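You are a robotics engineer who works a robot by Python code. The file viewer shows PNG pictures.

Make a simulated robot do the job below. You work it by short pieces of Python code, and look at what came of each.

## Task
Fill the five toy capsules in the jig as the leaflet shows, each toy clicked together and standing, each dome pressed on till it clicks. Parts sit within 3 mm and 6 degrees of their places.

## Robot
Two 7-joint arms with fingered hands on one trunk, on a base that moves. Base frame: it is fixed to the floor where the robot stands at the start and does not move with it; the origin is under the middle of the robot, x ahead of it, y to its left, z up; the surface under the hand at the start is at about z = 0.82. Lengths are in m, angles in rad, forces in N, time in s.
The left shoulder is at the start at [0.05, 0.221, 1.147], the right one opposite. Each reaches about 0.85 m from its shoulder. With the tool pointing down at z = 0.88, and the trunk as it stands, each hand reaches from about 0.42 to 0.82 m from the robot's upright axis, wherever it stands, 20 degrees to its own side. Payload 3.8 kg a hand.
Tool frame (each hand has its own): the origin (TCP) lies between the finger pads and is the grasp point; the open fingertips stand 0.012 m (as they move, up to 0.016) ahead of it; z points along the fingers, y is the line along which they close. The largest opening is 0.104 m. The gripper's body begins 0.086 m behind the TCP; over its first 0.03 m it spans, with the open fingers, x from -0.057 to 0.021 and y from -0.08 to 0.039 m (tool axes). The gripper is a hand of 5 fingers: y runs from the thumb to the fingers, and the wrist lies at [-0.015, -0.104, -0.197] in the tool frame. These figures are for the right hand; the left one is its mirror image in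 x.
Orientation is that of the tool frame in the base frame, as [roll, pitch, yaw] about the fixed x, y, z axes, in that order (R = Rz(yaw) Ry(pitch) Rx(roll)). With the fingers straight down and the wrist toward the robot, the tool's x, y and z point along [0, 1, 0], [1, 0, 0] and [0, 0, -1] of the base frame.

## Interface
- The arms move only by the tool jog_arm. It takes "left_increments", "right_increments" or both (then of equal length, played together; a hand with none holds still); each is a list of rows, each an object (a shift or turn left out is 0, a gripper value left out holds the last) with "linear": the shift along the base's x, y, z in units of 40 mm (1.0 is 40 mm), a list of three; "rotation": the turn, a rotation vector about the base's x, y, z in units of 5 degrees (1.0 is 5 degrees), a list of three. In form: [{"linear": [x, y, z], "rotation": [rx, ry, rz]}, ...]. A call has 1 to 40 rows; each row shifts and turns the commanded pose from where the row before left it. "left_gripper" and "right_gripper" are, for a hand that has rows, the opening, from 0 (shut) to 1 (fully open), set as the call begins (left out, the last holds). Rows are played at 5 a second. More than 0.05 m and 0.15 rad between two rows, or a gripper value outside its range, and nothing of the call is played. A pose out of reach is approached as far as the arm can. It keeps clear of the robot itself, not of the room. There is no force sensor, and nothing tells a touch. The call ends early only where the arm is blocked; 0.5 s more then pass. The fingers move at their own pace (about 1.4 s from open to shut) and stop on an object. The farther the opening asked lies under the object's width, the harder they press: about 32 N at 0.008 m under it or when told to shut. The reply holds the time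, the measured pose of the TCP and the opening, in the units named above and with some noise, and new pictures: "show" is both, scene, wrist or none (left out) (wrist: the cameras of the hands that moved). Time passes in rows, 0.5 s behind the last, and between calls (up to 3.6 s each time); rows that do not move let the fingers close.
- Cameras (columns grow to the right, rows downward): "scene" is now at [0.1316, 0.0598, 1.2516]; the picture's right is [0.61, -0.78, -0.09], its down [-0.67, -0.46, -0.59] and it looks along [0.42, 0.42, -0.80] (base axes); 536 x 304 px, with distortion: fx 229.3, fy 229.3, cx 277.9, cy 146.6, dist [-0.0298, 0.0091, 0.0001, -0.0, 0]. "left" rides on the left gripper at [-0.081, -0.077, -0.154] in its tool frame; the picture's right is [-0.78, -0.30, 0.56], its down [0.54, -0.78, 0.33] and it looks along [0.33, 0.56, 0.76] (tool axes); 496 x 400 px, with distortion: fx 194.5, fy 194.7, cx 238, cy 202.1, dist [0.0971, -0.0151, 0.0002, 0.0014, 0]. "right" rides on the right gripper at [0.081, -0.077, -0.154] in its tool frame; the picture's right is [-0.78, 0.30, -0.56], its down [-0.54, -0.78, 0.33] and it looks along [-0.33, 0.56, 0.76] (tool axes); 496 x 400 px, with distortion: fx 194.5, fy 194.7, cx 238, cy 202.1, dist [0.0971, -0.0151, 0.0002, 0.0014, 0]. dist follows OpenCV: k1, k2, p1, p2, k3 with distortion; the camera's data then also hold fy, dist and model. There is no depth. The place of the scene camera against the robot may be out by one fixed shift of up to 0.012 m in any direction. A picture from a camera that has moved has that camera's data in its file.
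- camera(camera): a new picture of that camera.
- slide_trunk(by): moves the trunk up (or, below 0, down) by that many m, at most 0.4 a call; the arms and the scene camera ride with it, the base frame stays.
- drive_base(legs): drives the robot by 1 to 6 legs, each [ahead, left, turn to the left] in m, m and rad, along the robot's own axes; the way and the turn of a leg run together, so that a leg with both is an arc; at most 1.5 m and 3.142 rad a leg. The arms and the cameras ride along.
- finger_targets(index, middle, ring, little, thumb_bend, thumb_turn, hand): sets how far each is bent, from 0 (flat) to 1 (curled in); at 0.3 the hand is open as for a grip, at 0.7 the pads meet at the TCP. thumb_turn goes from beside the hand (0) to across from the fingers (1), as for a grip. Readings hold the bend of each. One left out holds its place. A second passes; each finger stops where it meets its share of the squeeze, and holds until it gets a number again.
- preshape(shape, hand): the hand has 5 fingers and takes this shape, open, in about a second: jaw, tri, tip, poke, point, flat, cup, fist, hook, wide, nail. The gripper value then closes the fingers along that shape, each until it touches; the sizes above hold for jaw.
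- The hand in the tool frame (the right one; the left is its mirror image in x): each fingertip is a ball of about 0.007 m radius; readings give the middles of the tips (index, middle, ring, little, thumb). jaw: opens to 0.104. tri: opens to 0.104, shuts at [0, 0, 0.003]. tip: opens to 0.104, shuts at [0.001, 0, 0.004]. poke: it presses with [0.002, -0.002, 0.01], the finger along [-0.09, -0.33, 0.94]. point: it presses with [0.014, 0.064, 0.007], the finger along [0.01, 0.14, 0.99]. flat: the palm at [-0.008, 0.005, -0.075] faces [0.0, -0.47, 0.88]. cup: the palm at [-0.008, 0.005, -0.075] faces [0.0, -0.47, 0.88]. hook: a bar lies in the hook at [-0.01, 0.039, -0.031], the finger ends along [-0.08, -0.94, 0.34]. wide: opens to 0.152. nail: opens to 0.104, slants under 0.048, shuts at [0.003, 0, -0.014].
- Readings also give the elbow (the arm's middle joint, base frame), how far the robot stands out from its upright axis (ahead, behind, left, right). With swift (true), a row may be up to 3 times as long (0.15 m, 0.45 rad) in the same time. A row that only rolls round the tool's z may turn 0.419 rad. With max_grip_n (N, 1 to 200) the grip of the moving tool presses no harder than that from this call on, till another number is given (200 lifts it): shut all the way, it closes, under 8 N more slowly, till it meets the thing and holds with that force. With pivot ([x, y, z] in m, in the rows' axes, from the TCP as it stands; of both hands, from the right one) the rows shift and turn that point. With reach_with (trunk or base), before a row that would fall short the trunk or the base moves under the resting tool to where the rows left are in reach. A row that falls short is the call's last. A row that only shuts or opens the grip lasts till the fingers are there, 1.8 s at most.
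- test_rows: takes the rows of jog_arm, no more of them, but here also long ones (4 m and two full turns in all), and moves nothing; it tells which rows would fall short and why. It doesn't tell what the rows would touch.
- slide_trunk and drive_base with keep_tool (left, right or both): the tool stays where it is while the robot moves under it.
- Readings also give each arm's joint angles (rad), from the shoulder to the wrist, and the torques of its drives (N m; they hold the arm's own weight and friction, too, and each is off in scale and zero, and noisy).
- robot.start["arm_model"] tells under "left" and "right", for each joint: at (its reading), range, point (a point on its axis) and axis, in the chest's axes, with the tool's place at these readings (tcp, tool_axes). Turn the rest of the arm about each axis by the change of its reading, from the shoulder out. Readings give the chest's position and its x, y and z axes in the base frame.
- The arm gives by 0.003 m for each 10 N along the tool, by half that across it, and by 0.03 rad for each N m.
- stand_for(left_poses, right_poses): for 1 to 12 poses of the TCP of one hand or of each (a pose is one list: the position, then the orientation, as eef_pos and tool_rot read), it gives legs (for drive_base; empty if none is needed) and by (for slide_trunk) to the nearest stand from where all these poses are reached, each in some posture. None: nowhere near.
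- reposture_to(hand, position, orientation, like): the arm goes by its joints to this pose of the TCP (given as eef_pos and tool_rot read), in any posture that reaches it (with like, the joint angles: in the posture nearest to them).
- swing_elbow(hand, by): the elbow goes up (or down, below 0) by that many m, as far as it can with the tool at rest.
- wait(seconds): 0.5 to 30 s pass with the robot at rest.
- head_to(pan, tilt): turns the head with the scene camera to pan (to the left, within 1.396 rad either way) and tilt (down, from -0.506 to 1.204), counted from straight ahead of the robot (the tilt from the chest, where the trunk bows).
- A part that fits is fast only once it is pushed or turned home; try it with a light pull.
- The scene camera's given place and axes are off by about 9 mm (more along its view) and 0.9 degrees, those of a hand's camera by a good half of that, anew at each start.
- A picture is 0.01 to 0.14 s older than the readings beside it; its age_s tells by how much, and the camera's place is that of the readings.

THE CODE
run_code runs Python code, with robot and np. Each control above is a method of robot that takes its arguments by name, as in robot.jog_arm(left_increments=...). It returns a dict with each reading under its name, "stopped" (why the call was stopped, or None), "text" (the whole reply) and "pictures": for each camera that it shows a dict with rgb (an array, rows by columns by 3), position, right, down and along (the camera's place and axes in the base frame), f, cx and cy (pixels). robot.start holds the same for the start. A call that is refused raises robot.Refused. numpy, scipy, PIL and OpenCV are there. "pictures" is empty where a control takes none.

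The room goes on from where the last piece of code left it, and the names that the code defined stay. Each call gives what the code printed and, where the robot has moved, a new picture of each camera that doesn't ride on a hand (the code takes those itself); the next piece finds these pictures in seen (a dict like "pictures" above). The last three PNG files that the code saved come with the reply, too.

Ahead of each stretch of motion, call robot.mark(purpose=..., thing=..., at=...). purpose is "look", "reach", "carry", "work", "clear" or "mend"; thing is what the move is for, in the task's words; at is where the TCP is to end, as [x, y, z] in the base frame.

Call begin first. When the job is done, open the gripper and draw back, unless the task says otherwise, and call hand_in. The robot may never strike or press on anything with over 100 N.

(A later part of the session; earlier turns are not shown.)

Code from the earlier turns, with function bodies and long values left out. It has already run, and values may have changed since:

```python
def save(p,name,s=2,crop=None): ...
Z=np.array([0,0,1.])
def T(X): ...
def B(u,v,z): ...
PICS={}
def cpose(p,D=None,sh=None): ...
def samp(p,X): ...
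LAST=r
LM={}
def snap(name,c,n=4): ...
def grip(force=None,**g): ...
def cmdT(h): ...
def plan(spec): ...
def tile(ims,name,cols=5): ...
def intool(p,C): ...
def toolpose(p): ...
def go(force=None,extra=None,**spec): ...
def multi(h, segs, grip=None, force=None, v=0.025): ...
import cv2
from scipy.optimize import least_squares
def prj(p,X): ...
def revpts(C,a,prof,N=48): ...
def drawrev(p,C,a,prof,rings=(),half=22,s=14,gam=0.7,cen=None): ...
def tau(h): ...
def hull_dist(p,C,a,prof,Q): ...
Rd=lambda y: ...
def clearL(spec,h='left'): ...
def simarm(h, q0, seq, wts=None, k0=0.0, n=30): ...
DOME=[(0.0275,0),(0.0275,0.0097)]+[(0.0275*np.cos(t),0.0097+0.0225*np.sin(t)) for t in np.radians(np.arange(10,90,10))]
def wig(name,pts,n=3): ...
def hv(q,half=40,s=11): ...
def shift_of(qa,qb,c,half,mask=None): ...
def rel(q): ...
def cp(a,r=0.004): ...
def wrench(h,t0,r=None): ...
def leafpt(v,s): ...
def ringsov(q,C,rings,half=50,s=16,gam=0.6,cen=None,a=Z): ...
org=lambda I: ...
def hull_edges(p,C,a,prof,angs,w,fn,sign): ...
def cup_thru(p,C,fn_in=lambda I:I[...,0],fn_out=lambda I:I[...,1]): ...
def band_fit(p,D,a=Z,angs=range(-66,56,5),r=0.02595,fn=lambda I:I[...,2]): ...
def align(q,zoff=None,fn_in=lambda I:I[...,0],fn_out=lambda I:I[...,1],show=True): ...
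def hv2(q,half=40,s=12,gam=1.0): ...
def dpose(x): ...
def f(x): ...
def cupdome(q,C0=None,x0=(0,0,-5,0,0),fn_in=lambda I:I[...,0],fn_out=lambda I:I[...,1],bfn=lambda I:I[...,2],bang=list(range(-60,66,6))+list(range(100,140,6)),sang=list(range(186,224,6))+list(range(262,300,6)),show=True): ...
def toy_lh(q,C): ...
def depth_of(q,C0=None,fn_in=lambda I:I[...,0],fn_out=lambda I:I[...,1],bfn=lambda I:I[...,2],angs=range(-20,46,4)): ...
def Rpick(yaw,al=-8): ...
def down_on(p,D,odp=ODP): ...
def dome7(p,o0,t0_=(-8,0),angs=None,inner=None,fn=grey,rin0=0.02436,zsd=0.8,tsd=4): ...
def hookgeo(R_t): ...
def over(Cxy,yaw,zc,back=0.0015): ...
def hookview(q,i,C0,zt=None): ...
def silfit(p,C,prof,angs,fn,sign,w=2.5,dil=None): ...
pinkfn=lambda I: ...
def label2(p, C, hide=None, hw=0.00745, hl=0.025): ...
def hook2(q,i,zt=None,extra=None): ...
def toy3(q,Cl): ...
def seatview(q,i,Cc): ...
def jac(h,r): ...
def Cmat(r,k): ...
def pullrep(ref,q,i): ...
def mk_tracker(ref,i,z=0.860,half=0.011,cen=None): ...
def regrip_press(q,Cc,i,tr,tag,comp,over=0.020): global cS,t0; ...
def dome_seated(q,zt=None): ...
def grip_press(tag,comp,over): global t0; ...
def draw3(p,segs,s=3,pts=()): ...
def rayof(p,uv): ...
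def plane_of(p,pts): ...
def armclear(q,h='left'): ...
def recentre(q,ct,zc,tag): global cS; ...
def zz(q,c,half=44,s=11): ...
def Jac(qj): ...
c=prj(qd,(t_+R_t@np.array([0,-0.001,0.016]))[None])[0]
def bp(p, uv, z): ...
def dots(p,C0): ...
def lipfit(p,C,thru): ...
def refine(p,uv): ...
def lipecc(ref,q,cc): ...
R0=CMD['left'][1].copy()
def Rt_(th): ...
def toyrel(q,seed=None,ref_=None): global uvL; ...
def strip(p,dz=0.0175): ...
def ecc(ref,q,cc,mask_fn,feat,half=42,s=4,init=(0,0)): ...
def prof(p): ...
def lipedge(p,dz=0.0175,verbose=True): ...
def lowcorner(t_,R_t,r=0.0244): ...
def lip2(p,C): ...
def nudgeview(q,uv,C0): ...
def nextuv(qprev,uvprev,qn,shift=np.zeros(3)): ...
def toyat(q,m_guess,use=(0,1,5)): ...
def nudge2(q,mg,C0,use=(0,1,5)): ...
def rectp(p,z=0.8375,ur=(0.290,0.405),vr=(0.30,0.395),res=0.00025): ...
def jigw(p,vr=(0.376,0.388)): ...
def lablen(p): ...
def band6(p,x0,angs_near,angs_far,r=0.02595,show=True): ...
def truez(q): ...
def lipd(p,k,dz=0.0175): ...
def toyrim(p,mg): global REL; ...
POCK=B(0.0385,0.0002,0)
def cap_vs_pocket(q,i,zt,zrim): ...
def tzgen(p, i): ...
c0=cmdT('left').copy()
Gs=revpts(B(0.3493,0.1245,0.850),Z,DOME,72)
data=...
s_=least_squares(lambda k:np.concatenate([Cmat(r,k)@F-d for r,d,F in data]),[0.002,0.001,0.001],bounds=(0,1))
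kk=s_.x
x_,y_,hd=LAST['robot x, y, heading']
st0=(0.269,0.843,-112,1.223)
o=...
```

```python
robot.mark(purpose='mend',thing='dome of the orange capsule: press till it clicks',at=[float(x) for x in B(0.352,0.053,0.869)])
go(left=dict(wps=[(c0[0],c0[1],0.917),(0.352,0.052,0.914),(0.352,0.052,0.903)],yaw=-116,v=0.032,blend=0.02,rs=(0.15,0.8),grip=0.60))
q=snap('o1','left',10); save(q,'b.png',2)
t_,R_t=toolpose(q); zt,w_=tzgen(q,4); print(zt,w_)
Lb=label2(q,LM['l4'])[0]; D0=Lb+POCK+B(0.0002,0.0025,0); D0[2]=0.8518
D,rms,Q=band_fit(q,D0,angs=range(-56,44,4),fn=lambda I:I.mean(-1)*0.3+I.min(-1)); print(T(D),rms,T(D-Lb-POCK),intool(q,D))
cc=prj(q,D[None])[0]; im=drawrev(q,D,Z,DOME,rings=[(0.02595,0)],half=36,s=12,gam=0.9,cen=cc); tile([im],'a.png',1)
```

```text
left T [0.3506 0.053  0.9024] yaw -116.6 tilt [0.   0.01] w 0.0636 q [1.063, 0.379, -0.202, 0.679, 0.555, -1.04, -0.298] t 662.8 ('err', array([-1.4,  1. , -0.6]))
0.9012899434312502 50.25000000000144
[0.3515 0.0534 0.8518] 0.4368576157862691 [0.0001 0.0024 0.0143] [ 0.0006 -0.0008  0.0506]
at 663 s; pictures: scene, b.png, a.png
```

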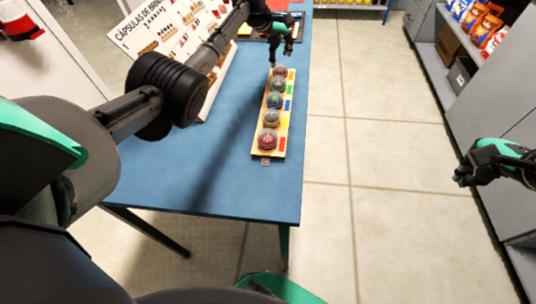

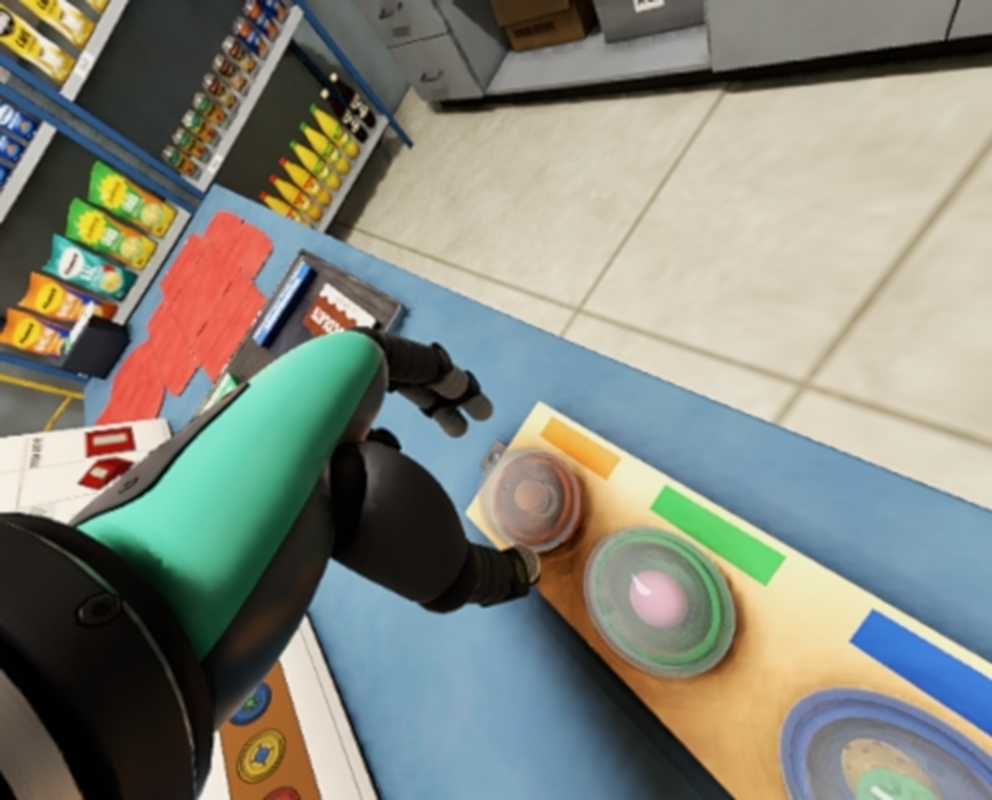

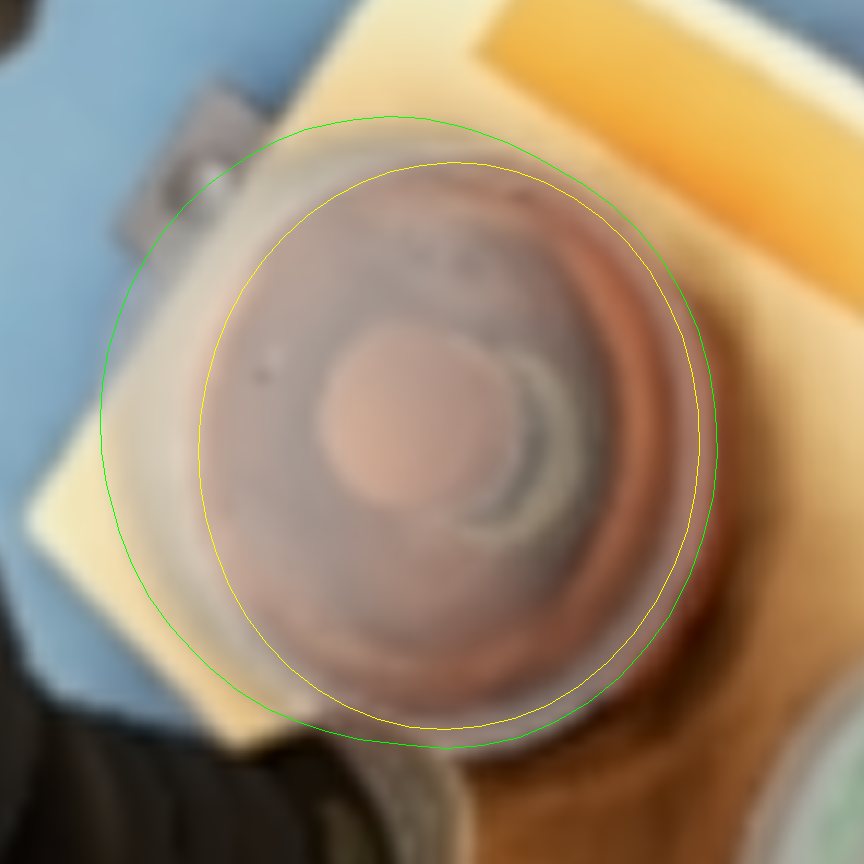

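```python
D,rms,Q=band_fit(q,D+B(0.001,0,0),angs=range(-20,92,4),fn=lambda I:I[...,2]); print(T(D),rms,T(D-Lb-POCK),intool(q,D))
im=drawrev(q,D,Z,DOME,rings=[(0.02595,0)],half=36,s=12,gam=0.9,cen=cc)
for y in (Q-cc+36)*12: cv2.circle(im,tuple(np.round(y).astype(int).tolist()),2,(255,0,0),-1)
# green from above
L3=label2(q,LM['l3'])[0]; D3=L3+POCK+B(-0.0018,-0.0009,0); D3[2]=0.8503
D3,rms3,Q3=band_fit(q,D3,angs=range(0,360,6),fn=lambda I:I[...,2]); print('green',T(D3-L3-POCK),rms3)
c3=prj(q,D3[None])[0]; im3=drawrev(q,D3,Z,DOME,rings=[(0.02595,0)],half=48,s=9,gam=0.9,cen=c3)
for y in (Q3-c3+48)*9: cv2.circle(im3,tuple(np.round(y).astype(int).tolist()),2,(255,0,0),-1)
tile([im,im3],'a.png',2)
```

```text
[0.3523 0.0538 0.8518] 0.10801259673569195 [0.0009 0.0028 0.0143] [ 0.0011 -0.0014  0.0506]
green [-0.001   0.0004  0.0128] 2.1633726336950825
at 663 s; pictures: a.png
```

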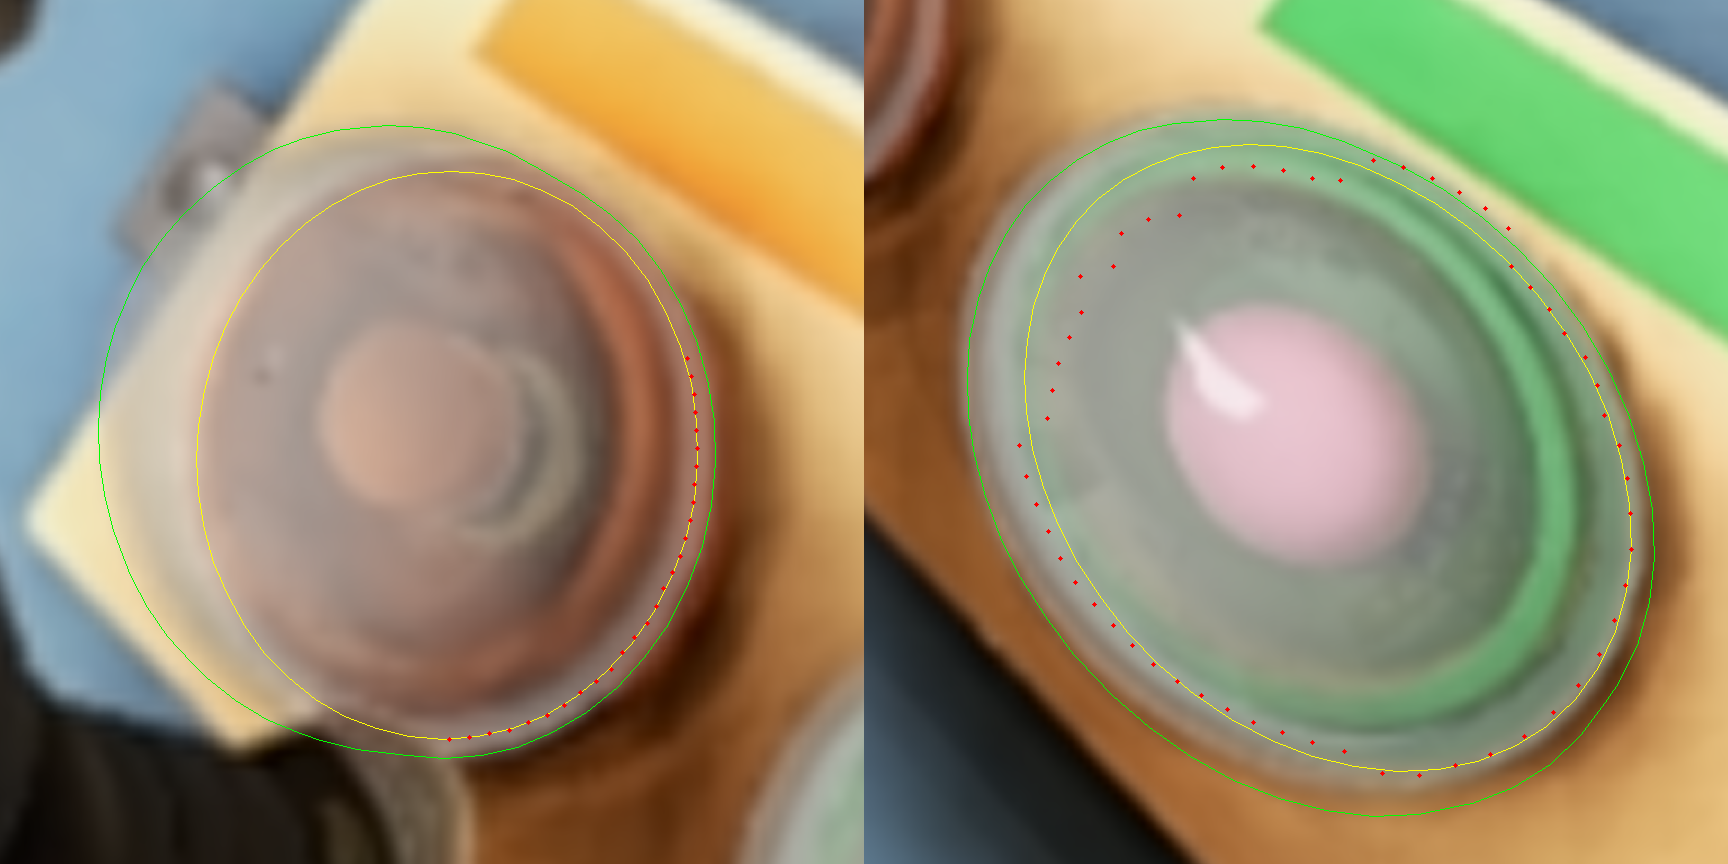

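```python
def lipring(p,C,fn,angs,w0=2.5,both=True):
    C=C.copy()
    for w in (w0,1.8,1.4):
        Q1=hull_edges(p,C,Z,[(0.0212,0)],angs,w,fn,1)
        f=lambda x:np.r_[hull_dist(p,C+B(x[0],x[1],0)/1000,Z,[(0.0212+x[2]/1000,0)],Q1),x[2]*0.3]
        s_=least_squares(f,[0.,0,0],loss='soft_l1',f_scale=0.3,jac='3-point'); C=C+B(s_.x[0],s_.x[1],0)/1000
    return C,round(s_.fun.std(),2),round(s_.x[2],2),Q1
def ballfit(p,X,r,fn,angs,w0=3):
    X=X.copy(); ph=np.linspace(-np.pi/2,np.pi/2,25)
    for w in (w0,2,1.5):
        pr=lambda r:[(max(r*np.cos(a),1e-5),r*np.sin(a)) for a in ph]
        Q=hull_edges(p,X,Z,pr(r),angs,w,fn,-1)
        s_=least_squares(lambda x:hull_dist(p,X+B(x[0],x[1],0)/1000,Z,pr(r+x[2]/1000),Q),[0.,0,0],loss='soft_l1',f_scale=0.3,jac='3-point'); X=X+B(*s_.x[:2],0)/1000; r+=s_.x[2]/1000
    return X,r,round(s_.fun.std(),2),Q
gf=lambda I:I[...,1]-I[...,0]; pk=lambda I:I[...,0]-I[...,1]
ims=[]
for nm,la,ba_ in (('o1',range(0,360,6),range(0,360,8)),('ga',list(range(-60,50,5))+list(range(150,250,5)),range(80,300,8)),('xg',range(0,360,6),range(0,360,8))):
    p_=PICS[nm]; L3=label2(p_,LM['l3'])[0]; C=L3+POCK+B(-0.0015,-0.0005,0); C[2]=0.857
    C,rms,dr,Q1=lipring(p_,C,gf,la,3); o=[]
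    for z_ in (0.852,0.856,0.860):
        X,r_,rm,Q=ballfit(p_,np.r_[C[:2],z_]+B(0,0.001,0),0.0105,pk,ba_); o.append((z_,(T(X-C)[:2]*1000).round(2).tolist(),round(r_*1000,1),rm))
    print(nm,'cup-pocket',(T(C-L3-POCK)[:2]*1000).round(2),rms,dr,o)
    c3=prj(p_,C[None])[0]; im3=ringsov(p_,C,[(21.2,0),(24.3,0)],half=48,s=6,gam=0.9,cen=c3)
    for y in (np.r_[Q,Q1]-c3+48)*6: cv2.circle(im3,tuple(np.round(y).astype(int).tolist()),1,(255,255,0),-1)
    ims.append(im3)
tile(ims,'a.png',3)
```

```text
o1 cup-pocket [-1.63 -1.12] 0.11 0.1 [(0.852, [0.46, 1.36], np.float64(10.8), np.float64(0.19)), (0.856, [-0.22, 1.91], np.float64(10.6), np.float64(0.2)), (0.86, [-0.89, 2.45], np.float64(10.4), np.float64(0.2))]
ga cup-pocket [-1.86 -0.8 ] 0.21 -0.44 [(0.852, [0.75, 0.94], np.float64(11.0), np.float64(0.11)), (0.856, [0.3, 3.39], np.float64(10.7), np.float64(0.11)), (0.86, [-0.15, 5.83], np.float64(10.5), np.float64(0.11))]
xg cup-pocket [-1.92 -0.42] 0.14 0.15 [(0.852, [0.73, 1.41], np.float64(11.2), np.float64(0.31)), (0.856, [-0.66, 1.69], np.float64(10.9), np.float64(0.31)), (0.86, [-2.05, 1.97], np.float64(10.7), np.float64(0.3))]
at 663 s; pictures: a.png
```

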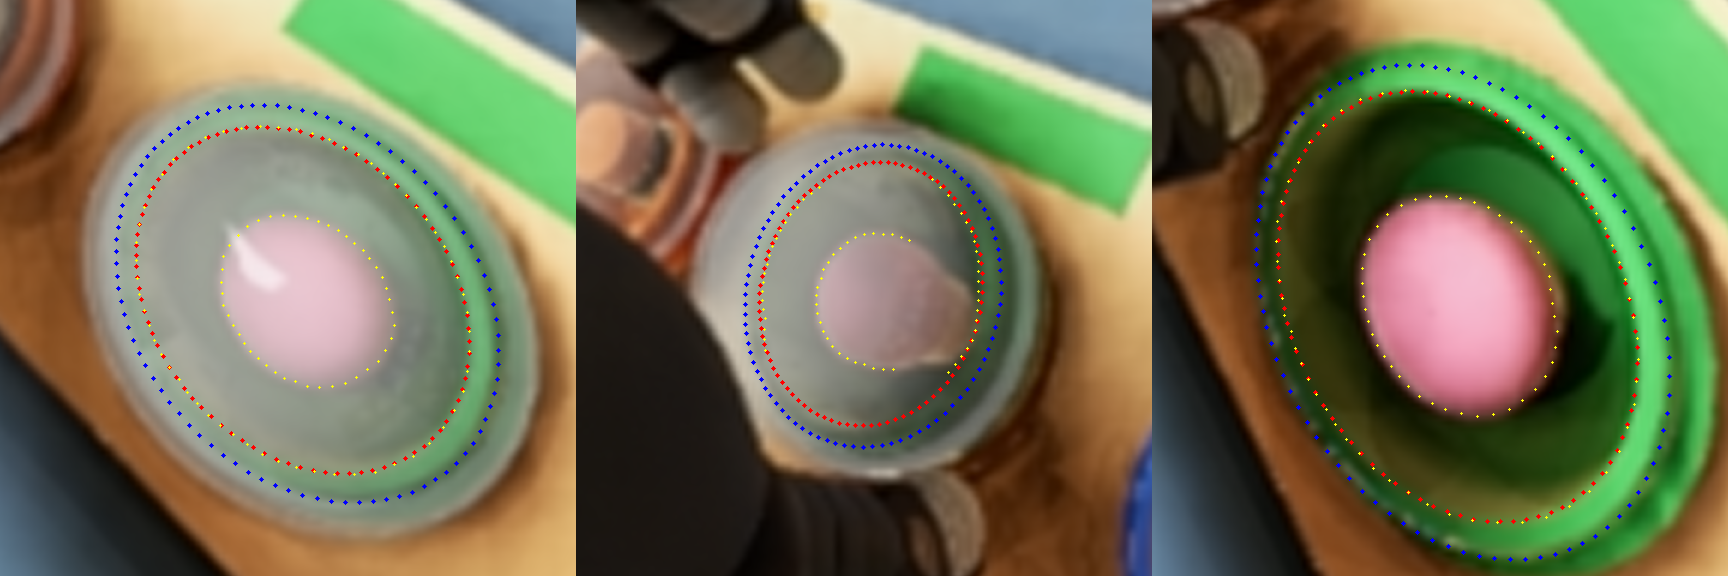

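```python
c_=cmdT('left'); dd=T(R_t@np.array([0.0006,0.0003,0])); cS=np.array([c_[0]+dd[0],c_[1]+dd[1],0.8706])
multi('left',[([(cS[0],cS[1],0.885)],None,2),([tuple(cS)],None,3)])
q=snap('o2','left',10); zt,w_=tzgen(q,4); print('true z',zt,w_)
def strip(p,dz=0.0175,bl=False):
    t_,R_t=toolpose(p); D0=t_+R_t@np.array([-0.0003,-0.0015,dz])
    D,rms,Q=band_fit(p,D0,angs=range(-56,44,4) if not BL else range(-36,40,4),fn=(lambda I:I[...,2]) if BL else (lambda I:I.mean(-1)*0.3+I.min(-1)))
    o=cpose(p)[0]; d=o-D; a0=np.arctan2(d[1],d[0]); rs=np.arange(0.012,0.0335,0.00005)
    an=a0+np.radians(np.arange(-60,60.1,0.5))
    X=D+rs[None,:,None]*np.stack([np.cos(an),np.sin(an),0*an],1)[:,None,:]
    return samp(p,X)[0],rs,D,rms,an-a0
BL=True
for nm in ('xc','xd','xe','xg','o2'):
    v_,D=lipd(PICS[nm],'o'); print(nm,v_,(intool(PICS[nm],D)*1000).round(2)); lipedge(PICS[nm])
tile([zz(PICS['xg'],c),zz(q,c)],'a.png',2)
```

```text
left T [0.3519 0.0537 0.869 ] yaw -116.6 tilt [ 0.05 -0.01] w 0.0636 q [1.077, 0.354, -0.197, 0.555, 0.565, -0.944, -0.354] t 664.1 ('err', array([-0.5,  2.2, -1.6]))
true z 0.8695987699040277 49.85000000000143
xc 17.3 [-0.76 -0.87 17.5 ]
xc     18.55(+37)  15.85(-27)  15.90(-24)  18.40(+18)  18.50(+25)   18.65(+7)
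xd 17.45 [-0.42 -1.46 17.5 ]
xd     18.75(+35)  16.00(-27)  16.05(-24)  18.60(+17)  18.65(+24)   18.75(+7)
xe 17.45 [ 0.41 -0.02 17.52]
xe     18.80(+29)  16.30(-22)  16.40(-20)  18.65(+14)  18.75(+20)   18.85(+6)
xg 17.1 [-0.11 -1.55 17.5 ]
xg     18.40(+34)  15.95(-26)  16.05(-24)  18.30(+17)  18.40(+24)   18.60(+7)
o2 17.15 [-1.37 -1.77 17.5 ]
o2     18.40(+28)  15.95(-27)  15.95(-24)  18.35(+15)  18.45(+20)   18.65(+5)
at 664 s; pictures: scene, a.png
```

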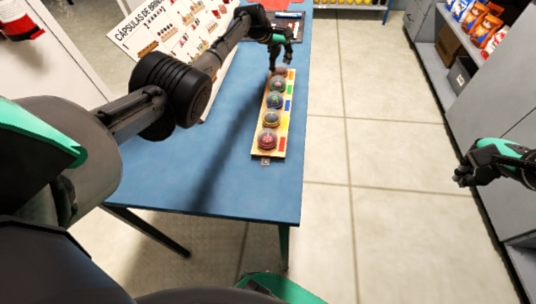

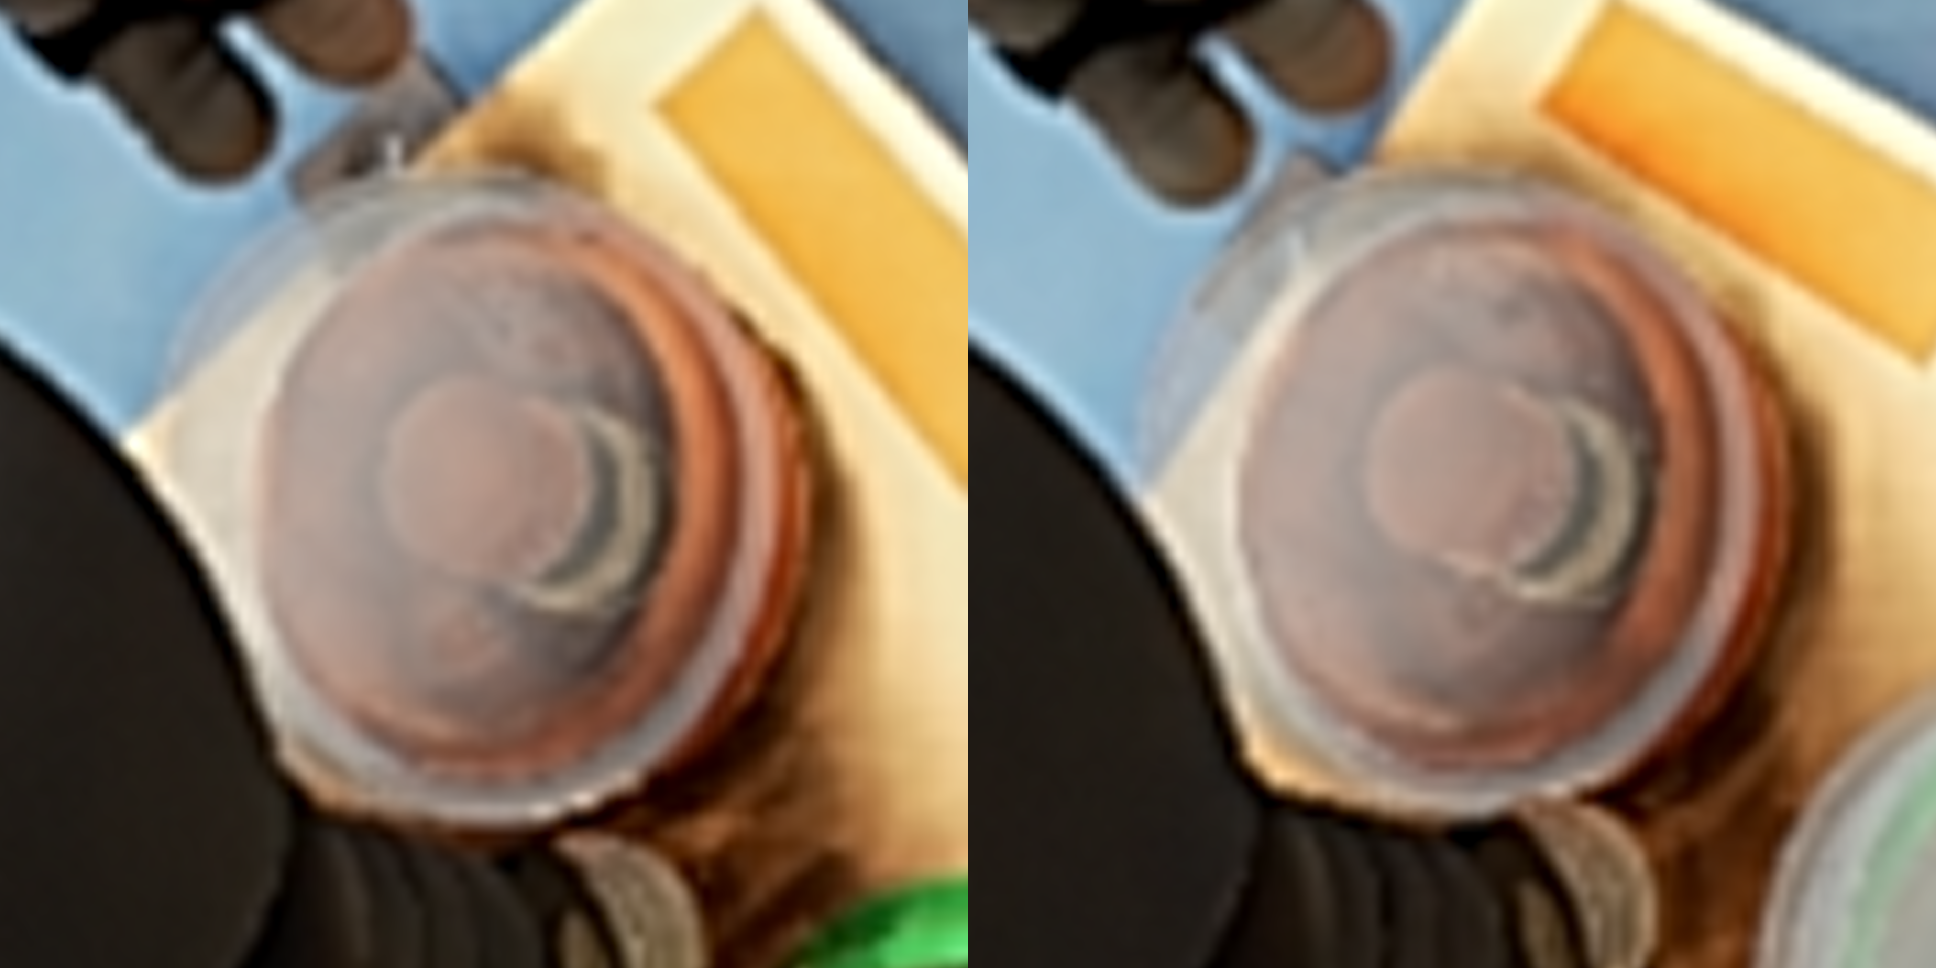

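```python
cS=cS+np.array([-0.0014,0.0002,0])
multi('left',[([tuple(cS)],None,1)],grip=0,force=4)
grip(force=4,left=0)
cS=cS+np.array([-0.0006,-0.0024,0])
multi('left',[([tuple(cS)],None,3)])
t0=tau('left'); qd=snap('o3','left',8); zt,w_=tzgen(qd,4)
def cap_vs_pocket(q,i,zt,zrim):
    t_,R_t=toolpose(q); dz=t_[2]-zt
    Lb=label2(q,LM['l%d'%i]+Z*dz)[0]; D0=t_+R_t@np.array([0,-0.002,0.0175]); D0[2]=zrim+dz
    D,rms,Q=band_fit(q,D0,angs=range(-36,40,4) if BL else range(-56,44,4),fn=(lambda I:I[...,2]) if BL else (lambda I:I.mean(-1)*0.3+I.min(-1))); return (T(D-Lb-POCK)[:2]*1000).round(2)
print('gripped',zt,lipd(qd,'o')[0],cap_vs_pocket(qd,4,zt,0.8518)); lipedge(qd)
compo=np.array([0.2,0.15,-1.])
multi('left',[([tuple(cS+compo*0.002)],None,3),([tuple(cS+compo*0.011)],None,3)],grip=0,force=24)
q=snap('o4','left',10); zt,w_=tzgen(q,4); print('force',wrench('left',t0),'true z',zt)
print('pressed',lipd(q,'o',0.0165)[0],cap_vs_pocket(q,4,zt,0.8518)); lipedge(q,0.0165)
tile([zz(qd,c),zz(q,c)],'a.png',2)
```

```text
left T [0.3509 0.0544 0.8695] yaw -116.6 tilt [ 0.06 -0.06] w 0.0503 q [1.072, 0.354, -0.199, 0.564, 0.562, -0.946, -0.347] t 664.8 ('err', array([-0.1,  2.7, -1.1]))
left T [0.3508 0.0541 0.8695] yaw -116.6 tilt [ 0.05 -0.08] w 0.0467 q [1.073, 0.353, -0.199, 0.559, 0.562, -0.942, -0.349] t 665.6 ('err', array([-0.2,  2.5, -1.1]))
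   tips [[-0.0088, 0.0284, 0.0038], [0.0089, 0.0292, 0.0037], [-0.0003, -0.0355, 0.003]]
left T [0.3495 0.0505 0.8694] yaw -116.5 tilt [ 0.03 -0.12] w 0.0466 q [1.105, 0.344, -0.201, 0.504, 0.564, -0.923, -0.368] t 666.7 ('err', array([-0.9,  1.3, -1.2]))
gripped 0.8681462264757432 17.7 [-0.27  0.06]
o3     15.90(-29)  16.00(-28)  16.00(-24)  18.70(+15)  18.75(+19)   18.90(+5)
left T [0.3497 0.0516 0.8695] yaw -116.6 tilt [-0.19 -0.65] w 0.0391 q [1.103, 0.344, -0.195, 0.492, 0.569, -0.906, -0.379] t 668.1 ('err', array([-2.9,  0.7,  9.9]))
force (array([-0.5,  0.9, 12.6]), array([-0.53,  0.9 , 12.51,  0.01, -0.02,  0.13])) true z 0.8669277239307279
pressed 17.6 [-0.21 -1.26]
o4     16.45(-25)  16.60(-25)  16.65(-22)  19.10(+11)  19.25(+14)   16.35(-4)
at 668 s; pictures: scene, a.png
```

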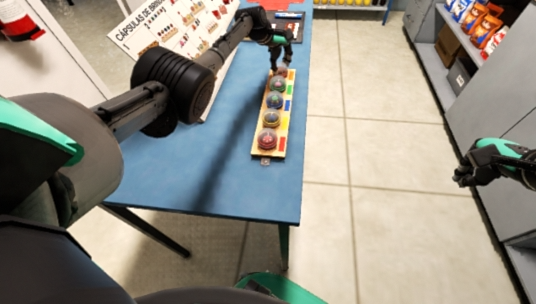

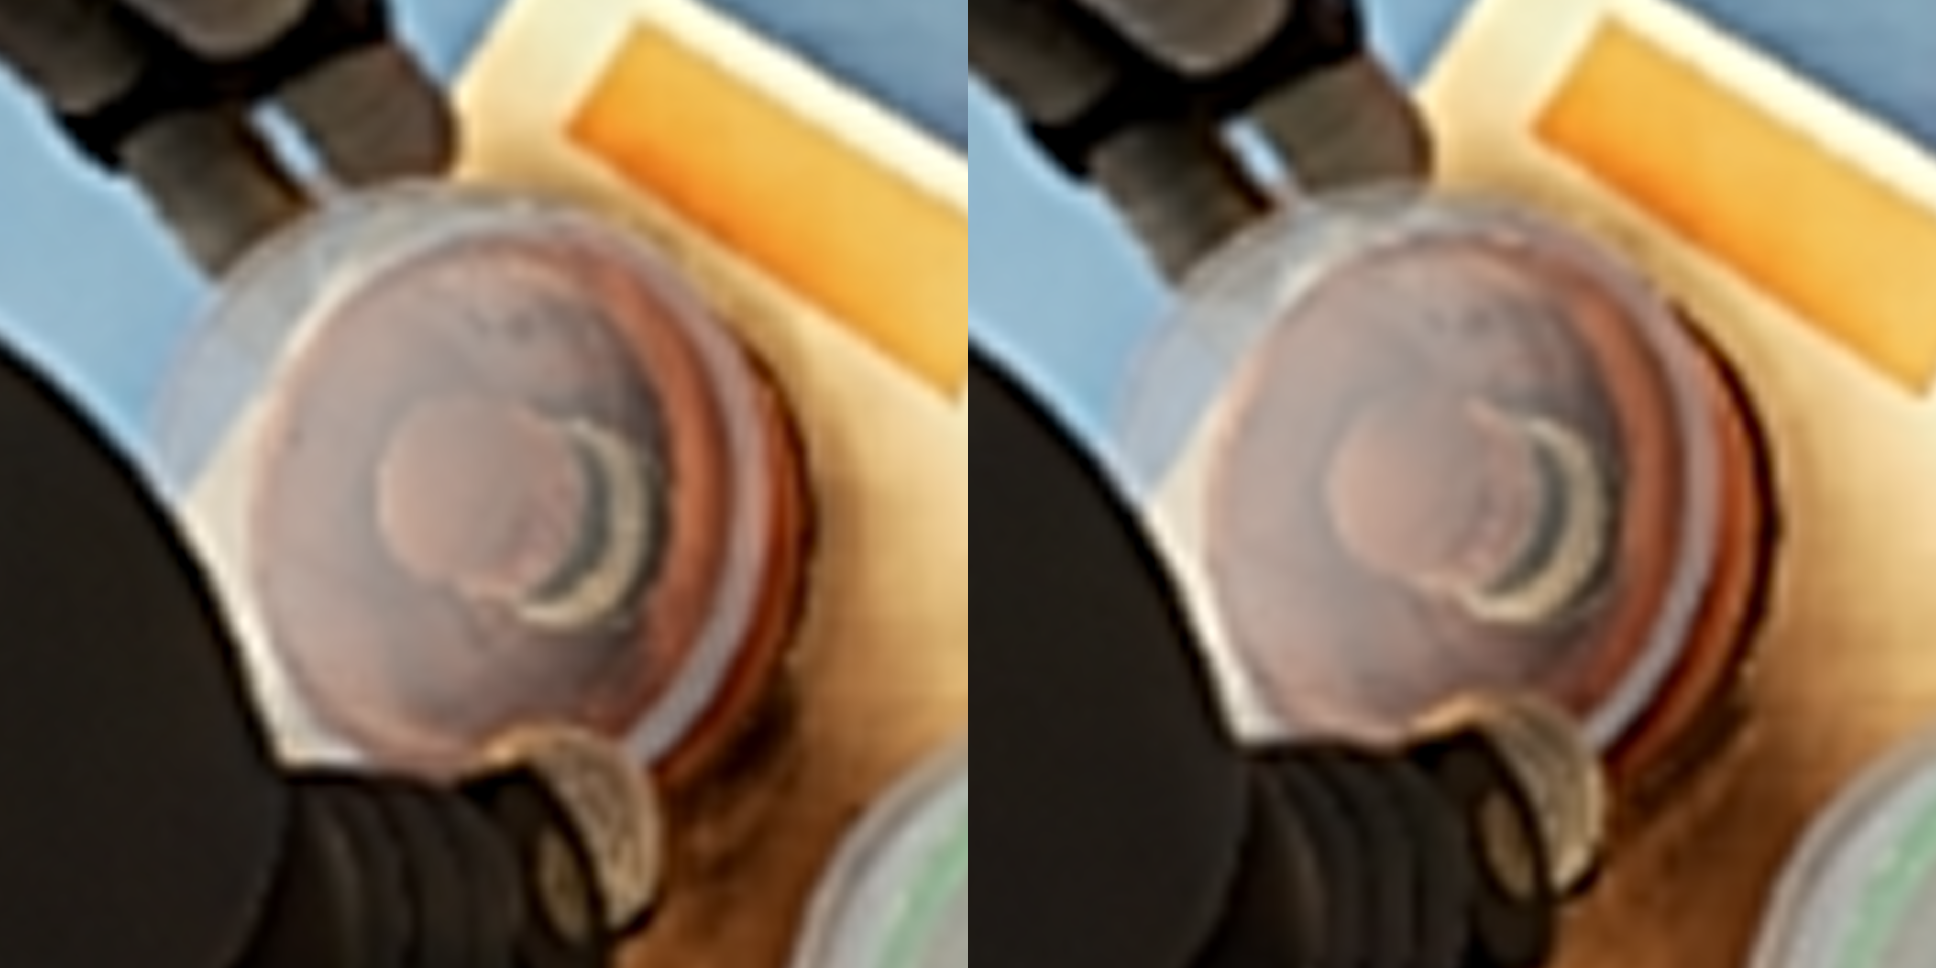

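```python
multi('left',[([tuple(cS+compo*0.025)],None,5)])
q=snap('o5','left',10); zt,w_=tzgen(q,4); print('force',wrench('left',t0),'true z',zt)
print('pressed',lipd(q,'o',0.0155)[0],cap_vs_pocket(q,4,zt,0.8518)); lipedge(q,0.0155)
tile([zz(PICS['o4'],c),zz(q,c)],'a.png',2)
```

```text
left T [0.3504 0.0505 0.8678] yaw -116.5 tilt [-0.39 -1.26] w 0.0397 q [1.105, 0.34, -0.19, 0.475, 0.574, -0.883, -0.391] t 669.3 ('err', array([-5. , -2.5, 22.2]))
force (array([-1. ,  0.1, 27.8]), array([-1.02,  0.15, 27.73, -0.01, -0.01,  0.06])) true z 0.8658064552088731
pressed 17.45 [-0.17 -1.17]
o5     16.50(-25)  16.60(-25)  16.65(-22)  19.15(+12)  19.20(+14)   16.35(-4)
at 669 s; pictures: scene, a.png
```

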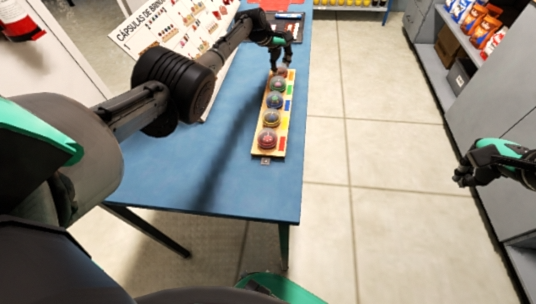

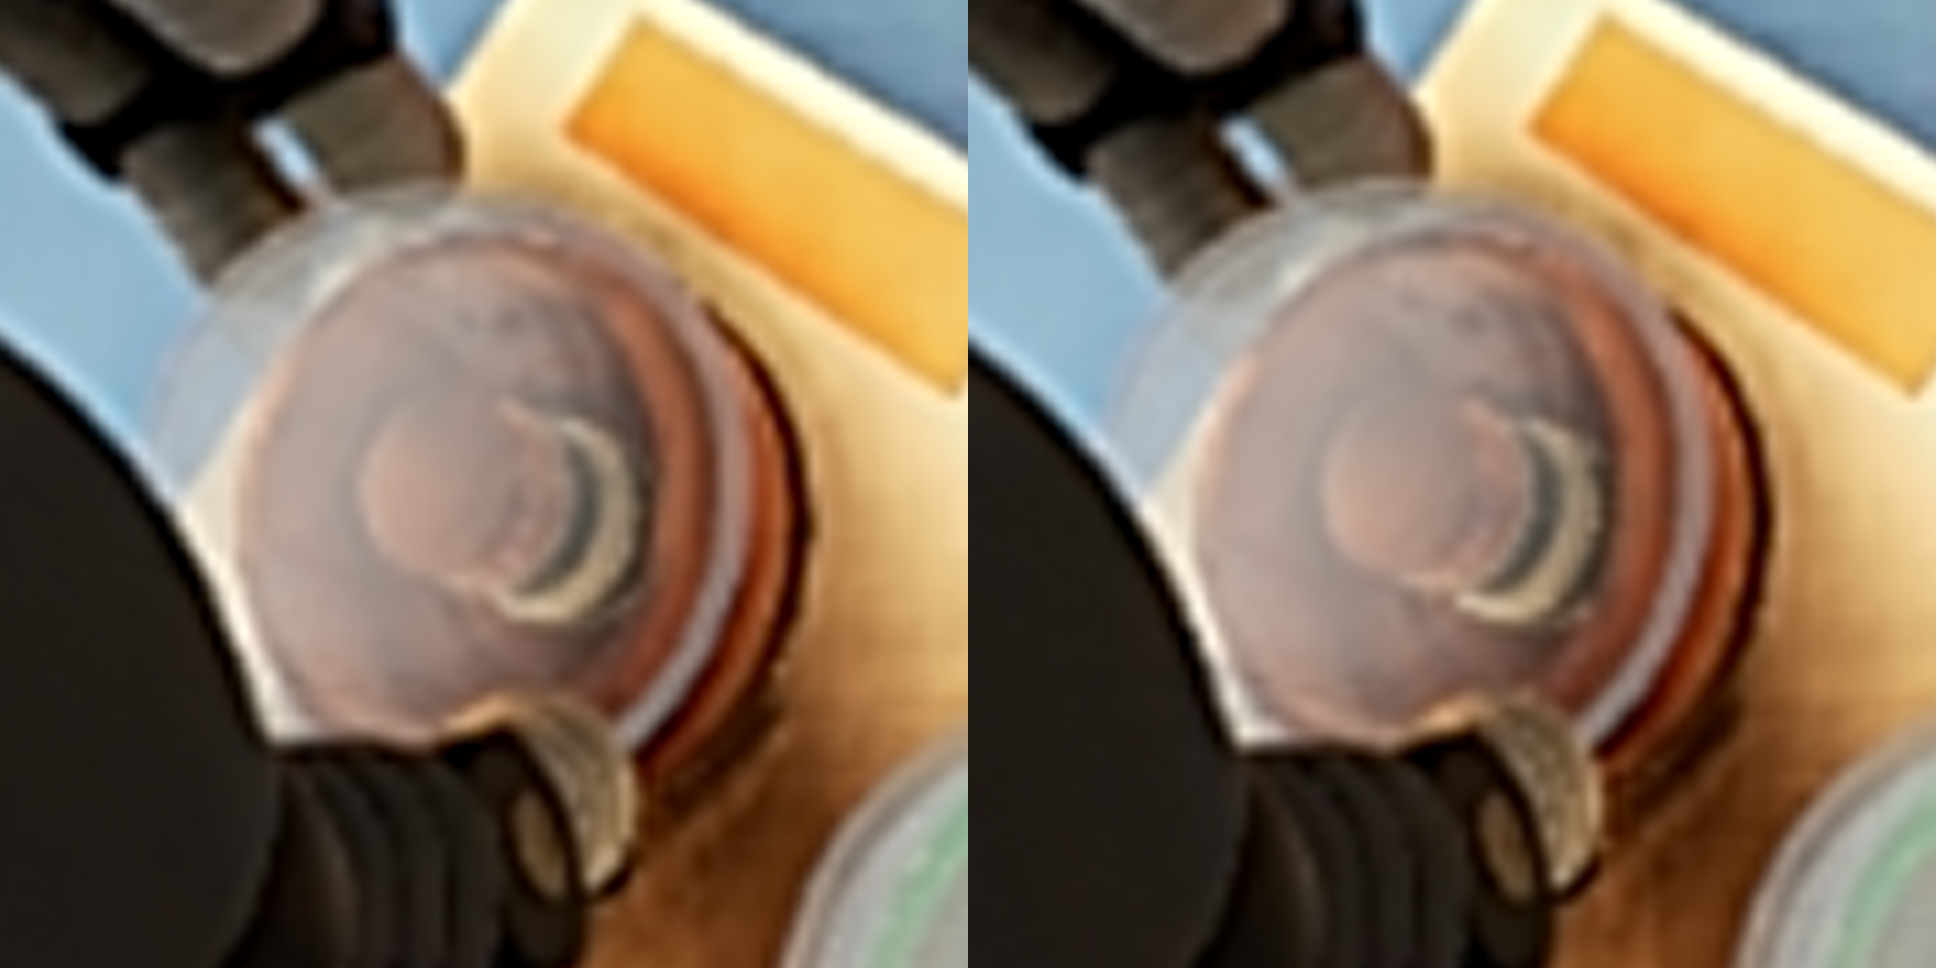

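```python
print(LAST['left_fingertips'])
multi('left',[([tuple(cS+compo*0.034)],None,4)])
q=snap('o6','left',10); zt,w_=tzgen(q,4); print('force',wrench('left',t0),'true z',zt)
print('pressed',lipd(q,'o',0.015)[0],cap_vs_pocket(q,4,zt,0.8518)); lipedge(q,0.015)
tile([zz(PICS['o5'],c),zz(q,c)],'a.png',2); print(LAST['left_fingertips'])
```

```text
[[-0.009, 0.0252, 0.0045], [0.0087, 0.0266, 0.0035], [0.0248, -0.0043, -0.0658], [0.037, -0.0055, -0.0695], [0.0013, -0.0302, 0.0032]]
left T [0.3499 0.051  0.867 ] yaw -116.5 tilt [-0.59 -1.67] w 0.0405 q [1.112, 0.339, -0.187, 0.456, 0.581, -0.866, -0.405] t 670.5 ('err', array([-7.3, -3.3, 30.4]))
force (array([-1.9,  2.8, 39.3]), array([-2.07,  2.71, 39.25,  0.04, -0.08,  0.17])) true z 0.8650730172402621
pressed 19.8 [-0.16 -1.3 ]
o6     16.50(-24)  16.60(-24)  16.60(-20)  19.35(+10)  19.50(+12)   16.45(-3)
[[-0.009, 0.0252, 0.0045], [0.0087, 0.0266, 0.0035], [0.0248, -0.0043, -0.0658], [0.037, -0.0055, -0.0695], [-0.0004, -0.031, 0.0015]]
at 670 s; pictures: scene, a.png
```

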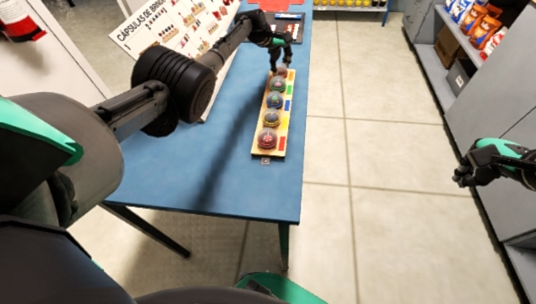

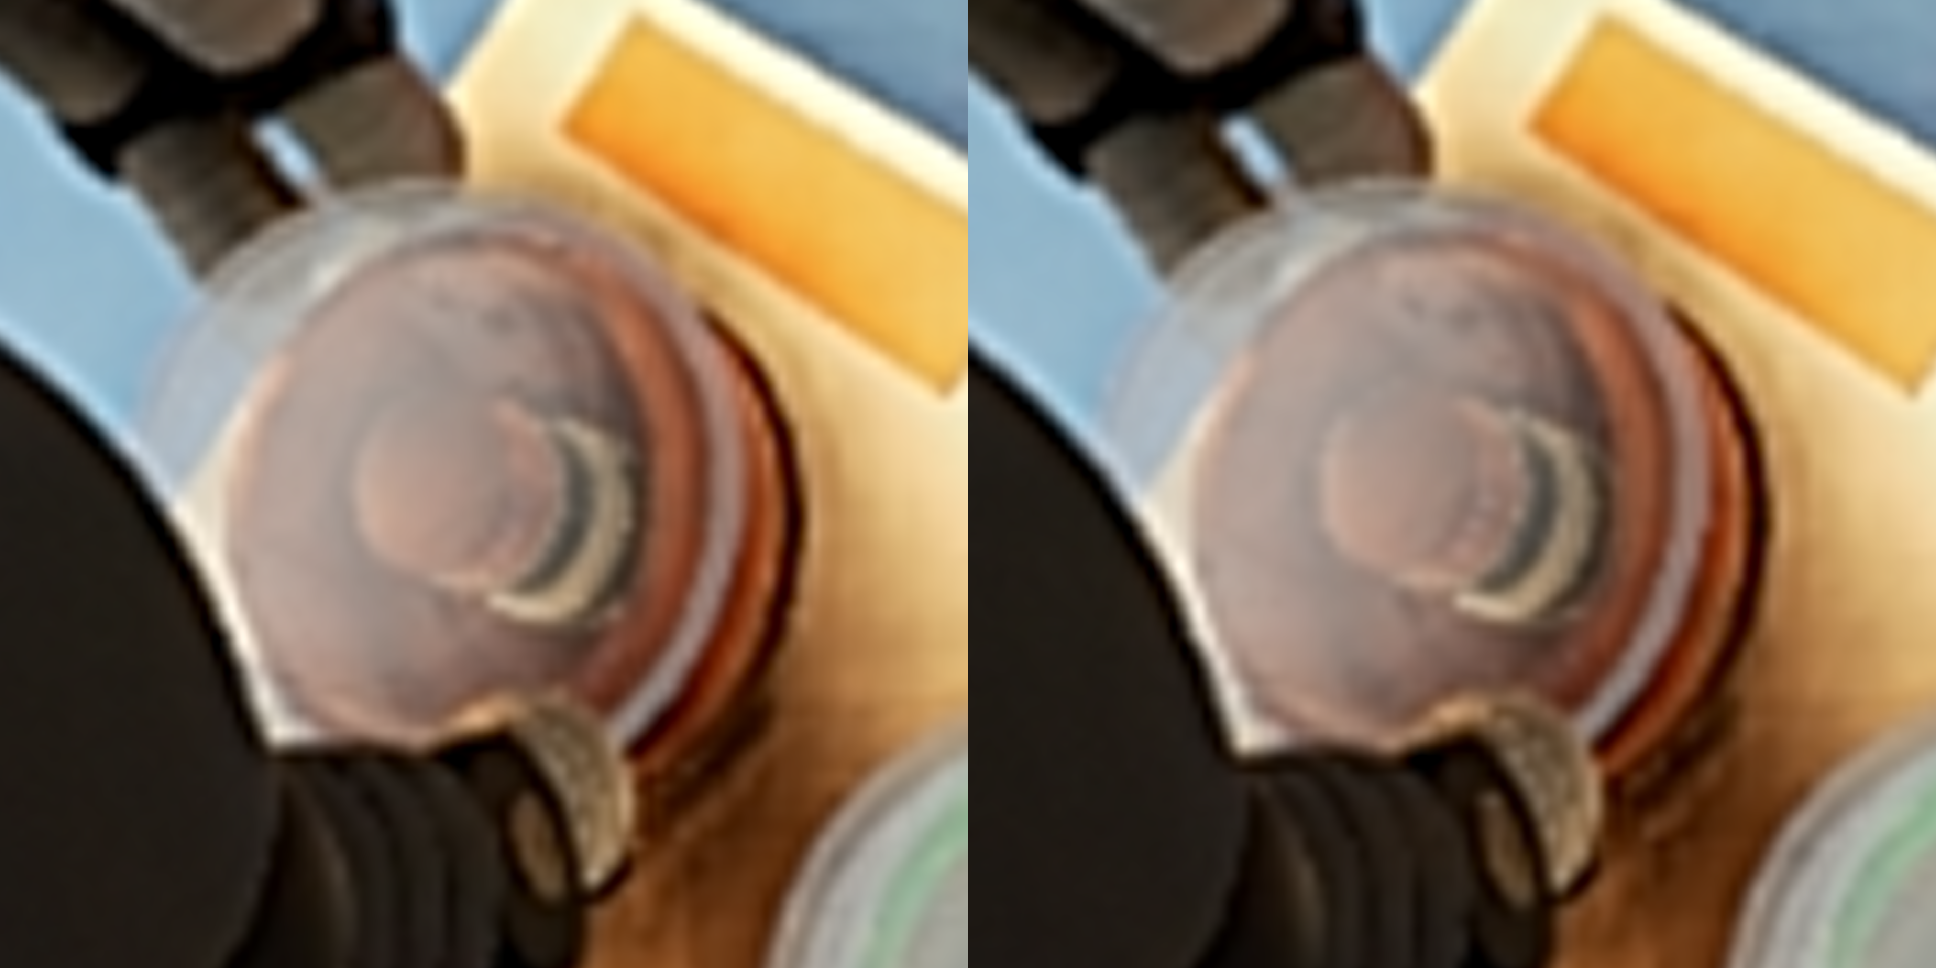

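```python
multi('left',[([tuple(cS+np.array([0,0,-0.0008]))],None,9)])
grip(force=4,left=0)
qa=snap('o7','left',8); za,_=tzgen(qa,4); print('relaxed',za,lipd(qa,'o')[0],cap_vs_pocket(qa,4,za,0.8518)); lipedge(qa)
multi('left',[([tuple(cS+np.array([0,0,0.0032]))],None,4)])
q=snap('o8','left',10); zb,_=tzgen(q,4); print('lifted',zb,lipd(q,'o')[0]); lipedge(q)
pullrep(qa,q,4)
tile([zz(qa,c),zz(q,c)],'a.png',2); print(LAST['left_fingertips'])
```

```text
left T [0.3497 0.0506 0.8679] yaw -116.5 tilt [-0.14 -0.07] w 0.0385 q [1.1, 0.344, -0.194, 0.511, 0.56, -0.927, -0.367] t 672.5 ('err', array([-0.7,  1.3, -1.9]))
left T [0.3493 0.0504 0.8683] yaw -116.6 tilt [-0.12 -0.08] w 0.0417 q [1.101, 0.344, -0.195, 0.51, 0.56, -0.925, -0.368] t 673.2 ('err', array([-1.1,  1.2, -1.5]))
   tips [[-0.0091, 0.0261, 0.0047], [0.0091, 0.0275, 0.0036], [0.0005, -0.0327, 0.0031]]
relaxed 0.8677055509926734 17.4 [-0.03 -0.47]
o7     16.25(-28)  16.35(-28)  16.40(-24)  18.80(+12)  18.90(+15)   16.15(-4)
left T [0.3485 0.0517 0.8731] yaw -116.6 tilt [-0.06 -0.1 ] w 0.0435 q [1.098, 0.347, -0.195, 0.529, 0.559, -0.939, -0.36] t 674.6 ('err', array([-1.9,  2.4, -0.7]))
lifted 0.8707045062232615 18.95
o8     20.40(+24)  17.75(-23)  17.80(-20)  20.50(+13)  20.50(+17)   20.50(+4)
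o8 toy px [1.86 0.88] label px [1.52 1.39] TCP rise mm 4.9
[[-0.0091, 0.0261, 0.0047], [0.0091, 0.0275, 0.0036], [0.025, -0.0061, -0.063], [0.0361, -0.0063, -0.0688], [0.0005, -0.0327, 0.0031]]
at 675 s; pictures: scene, a.png
```

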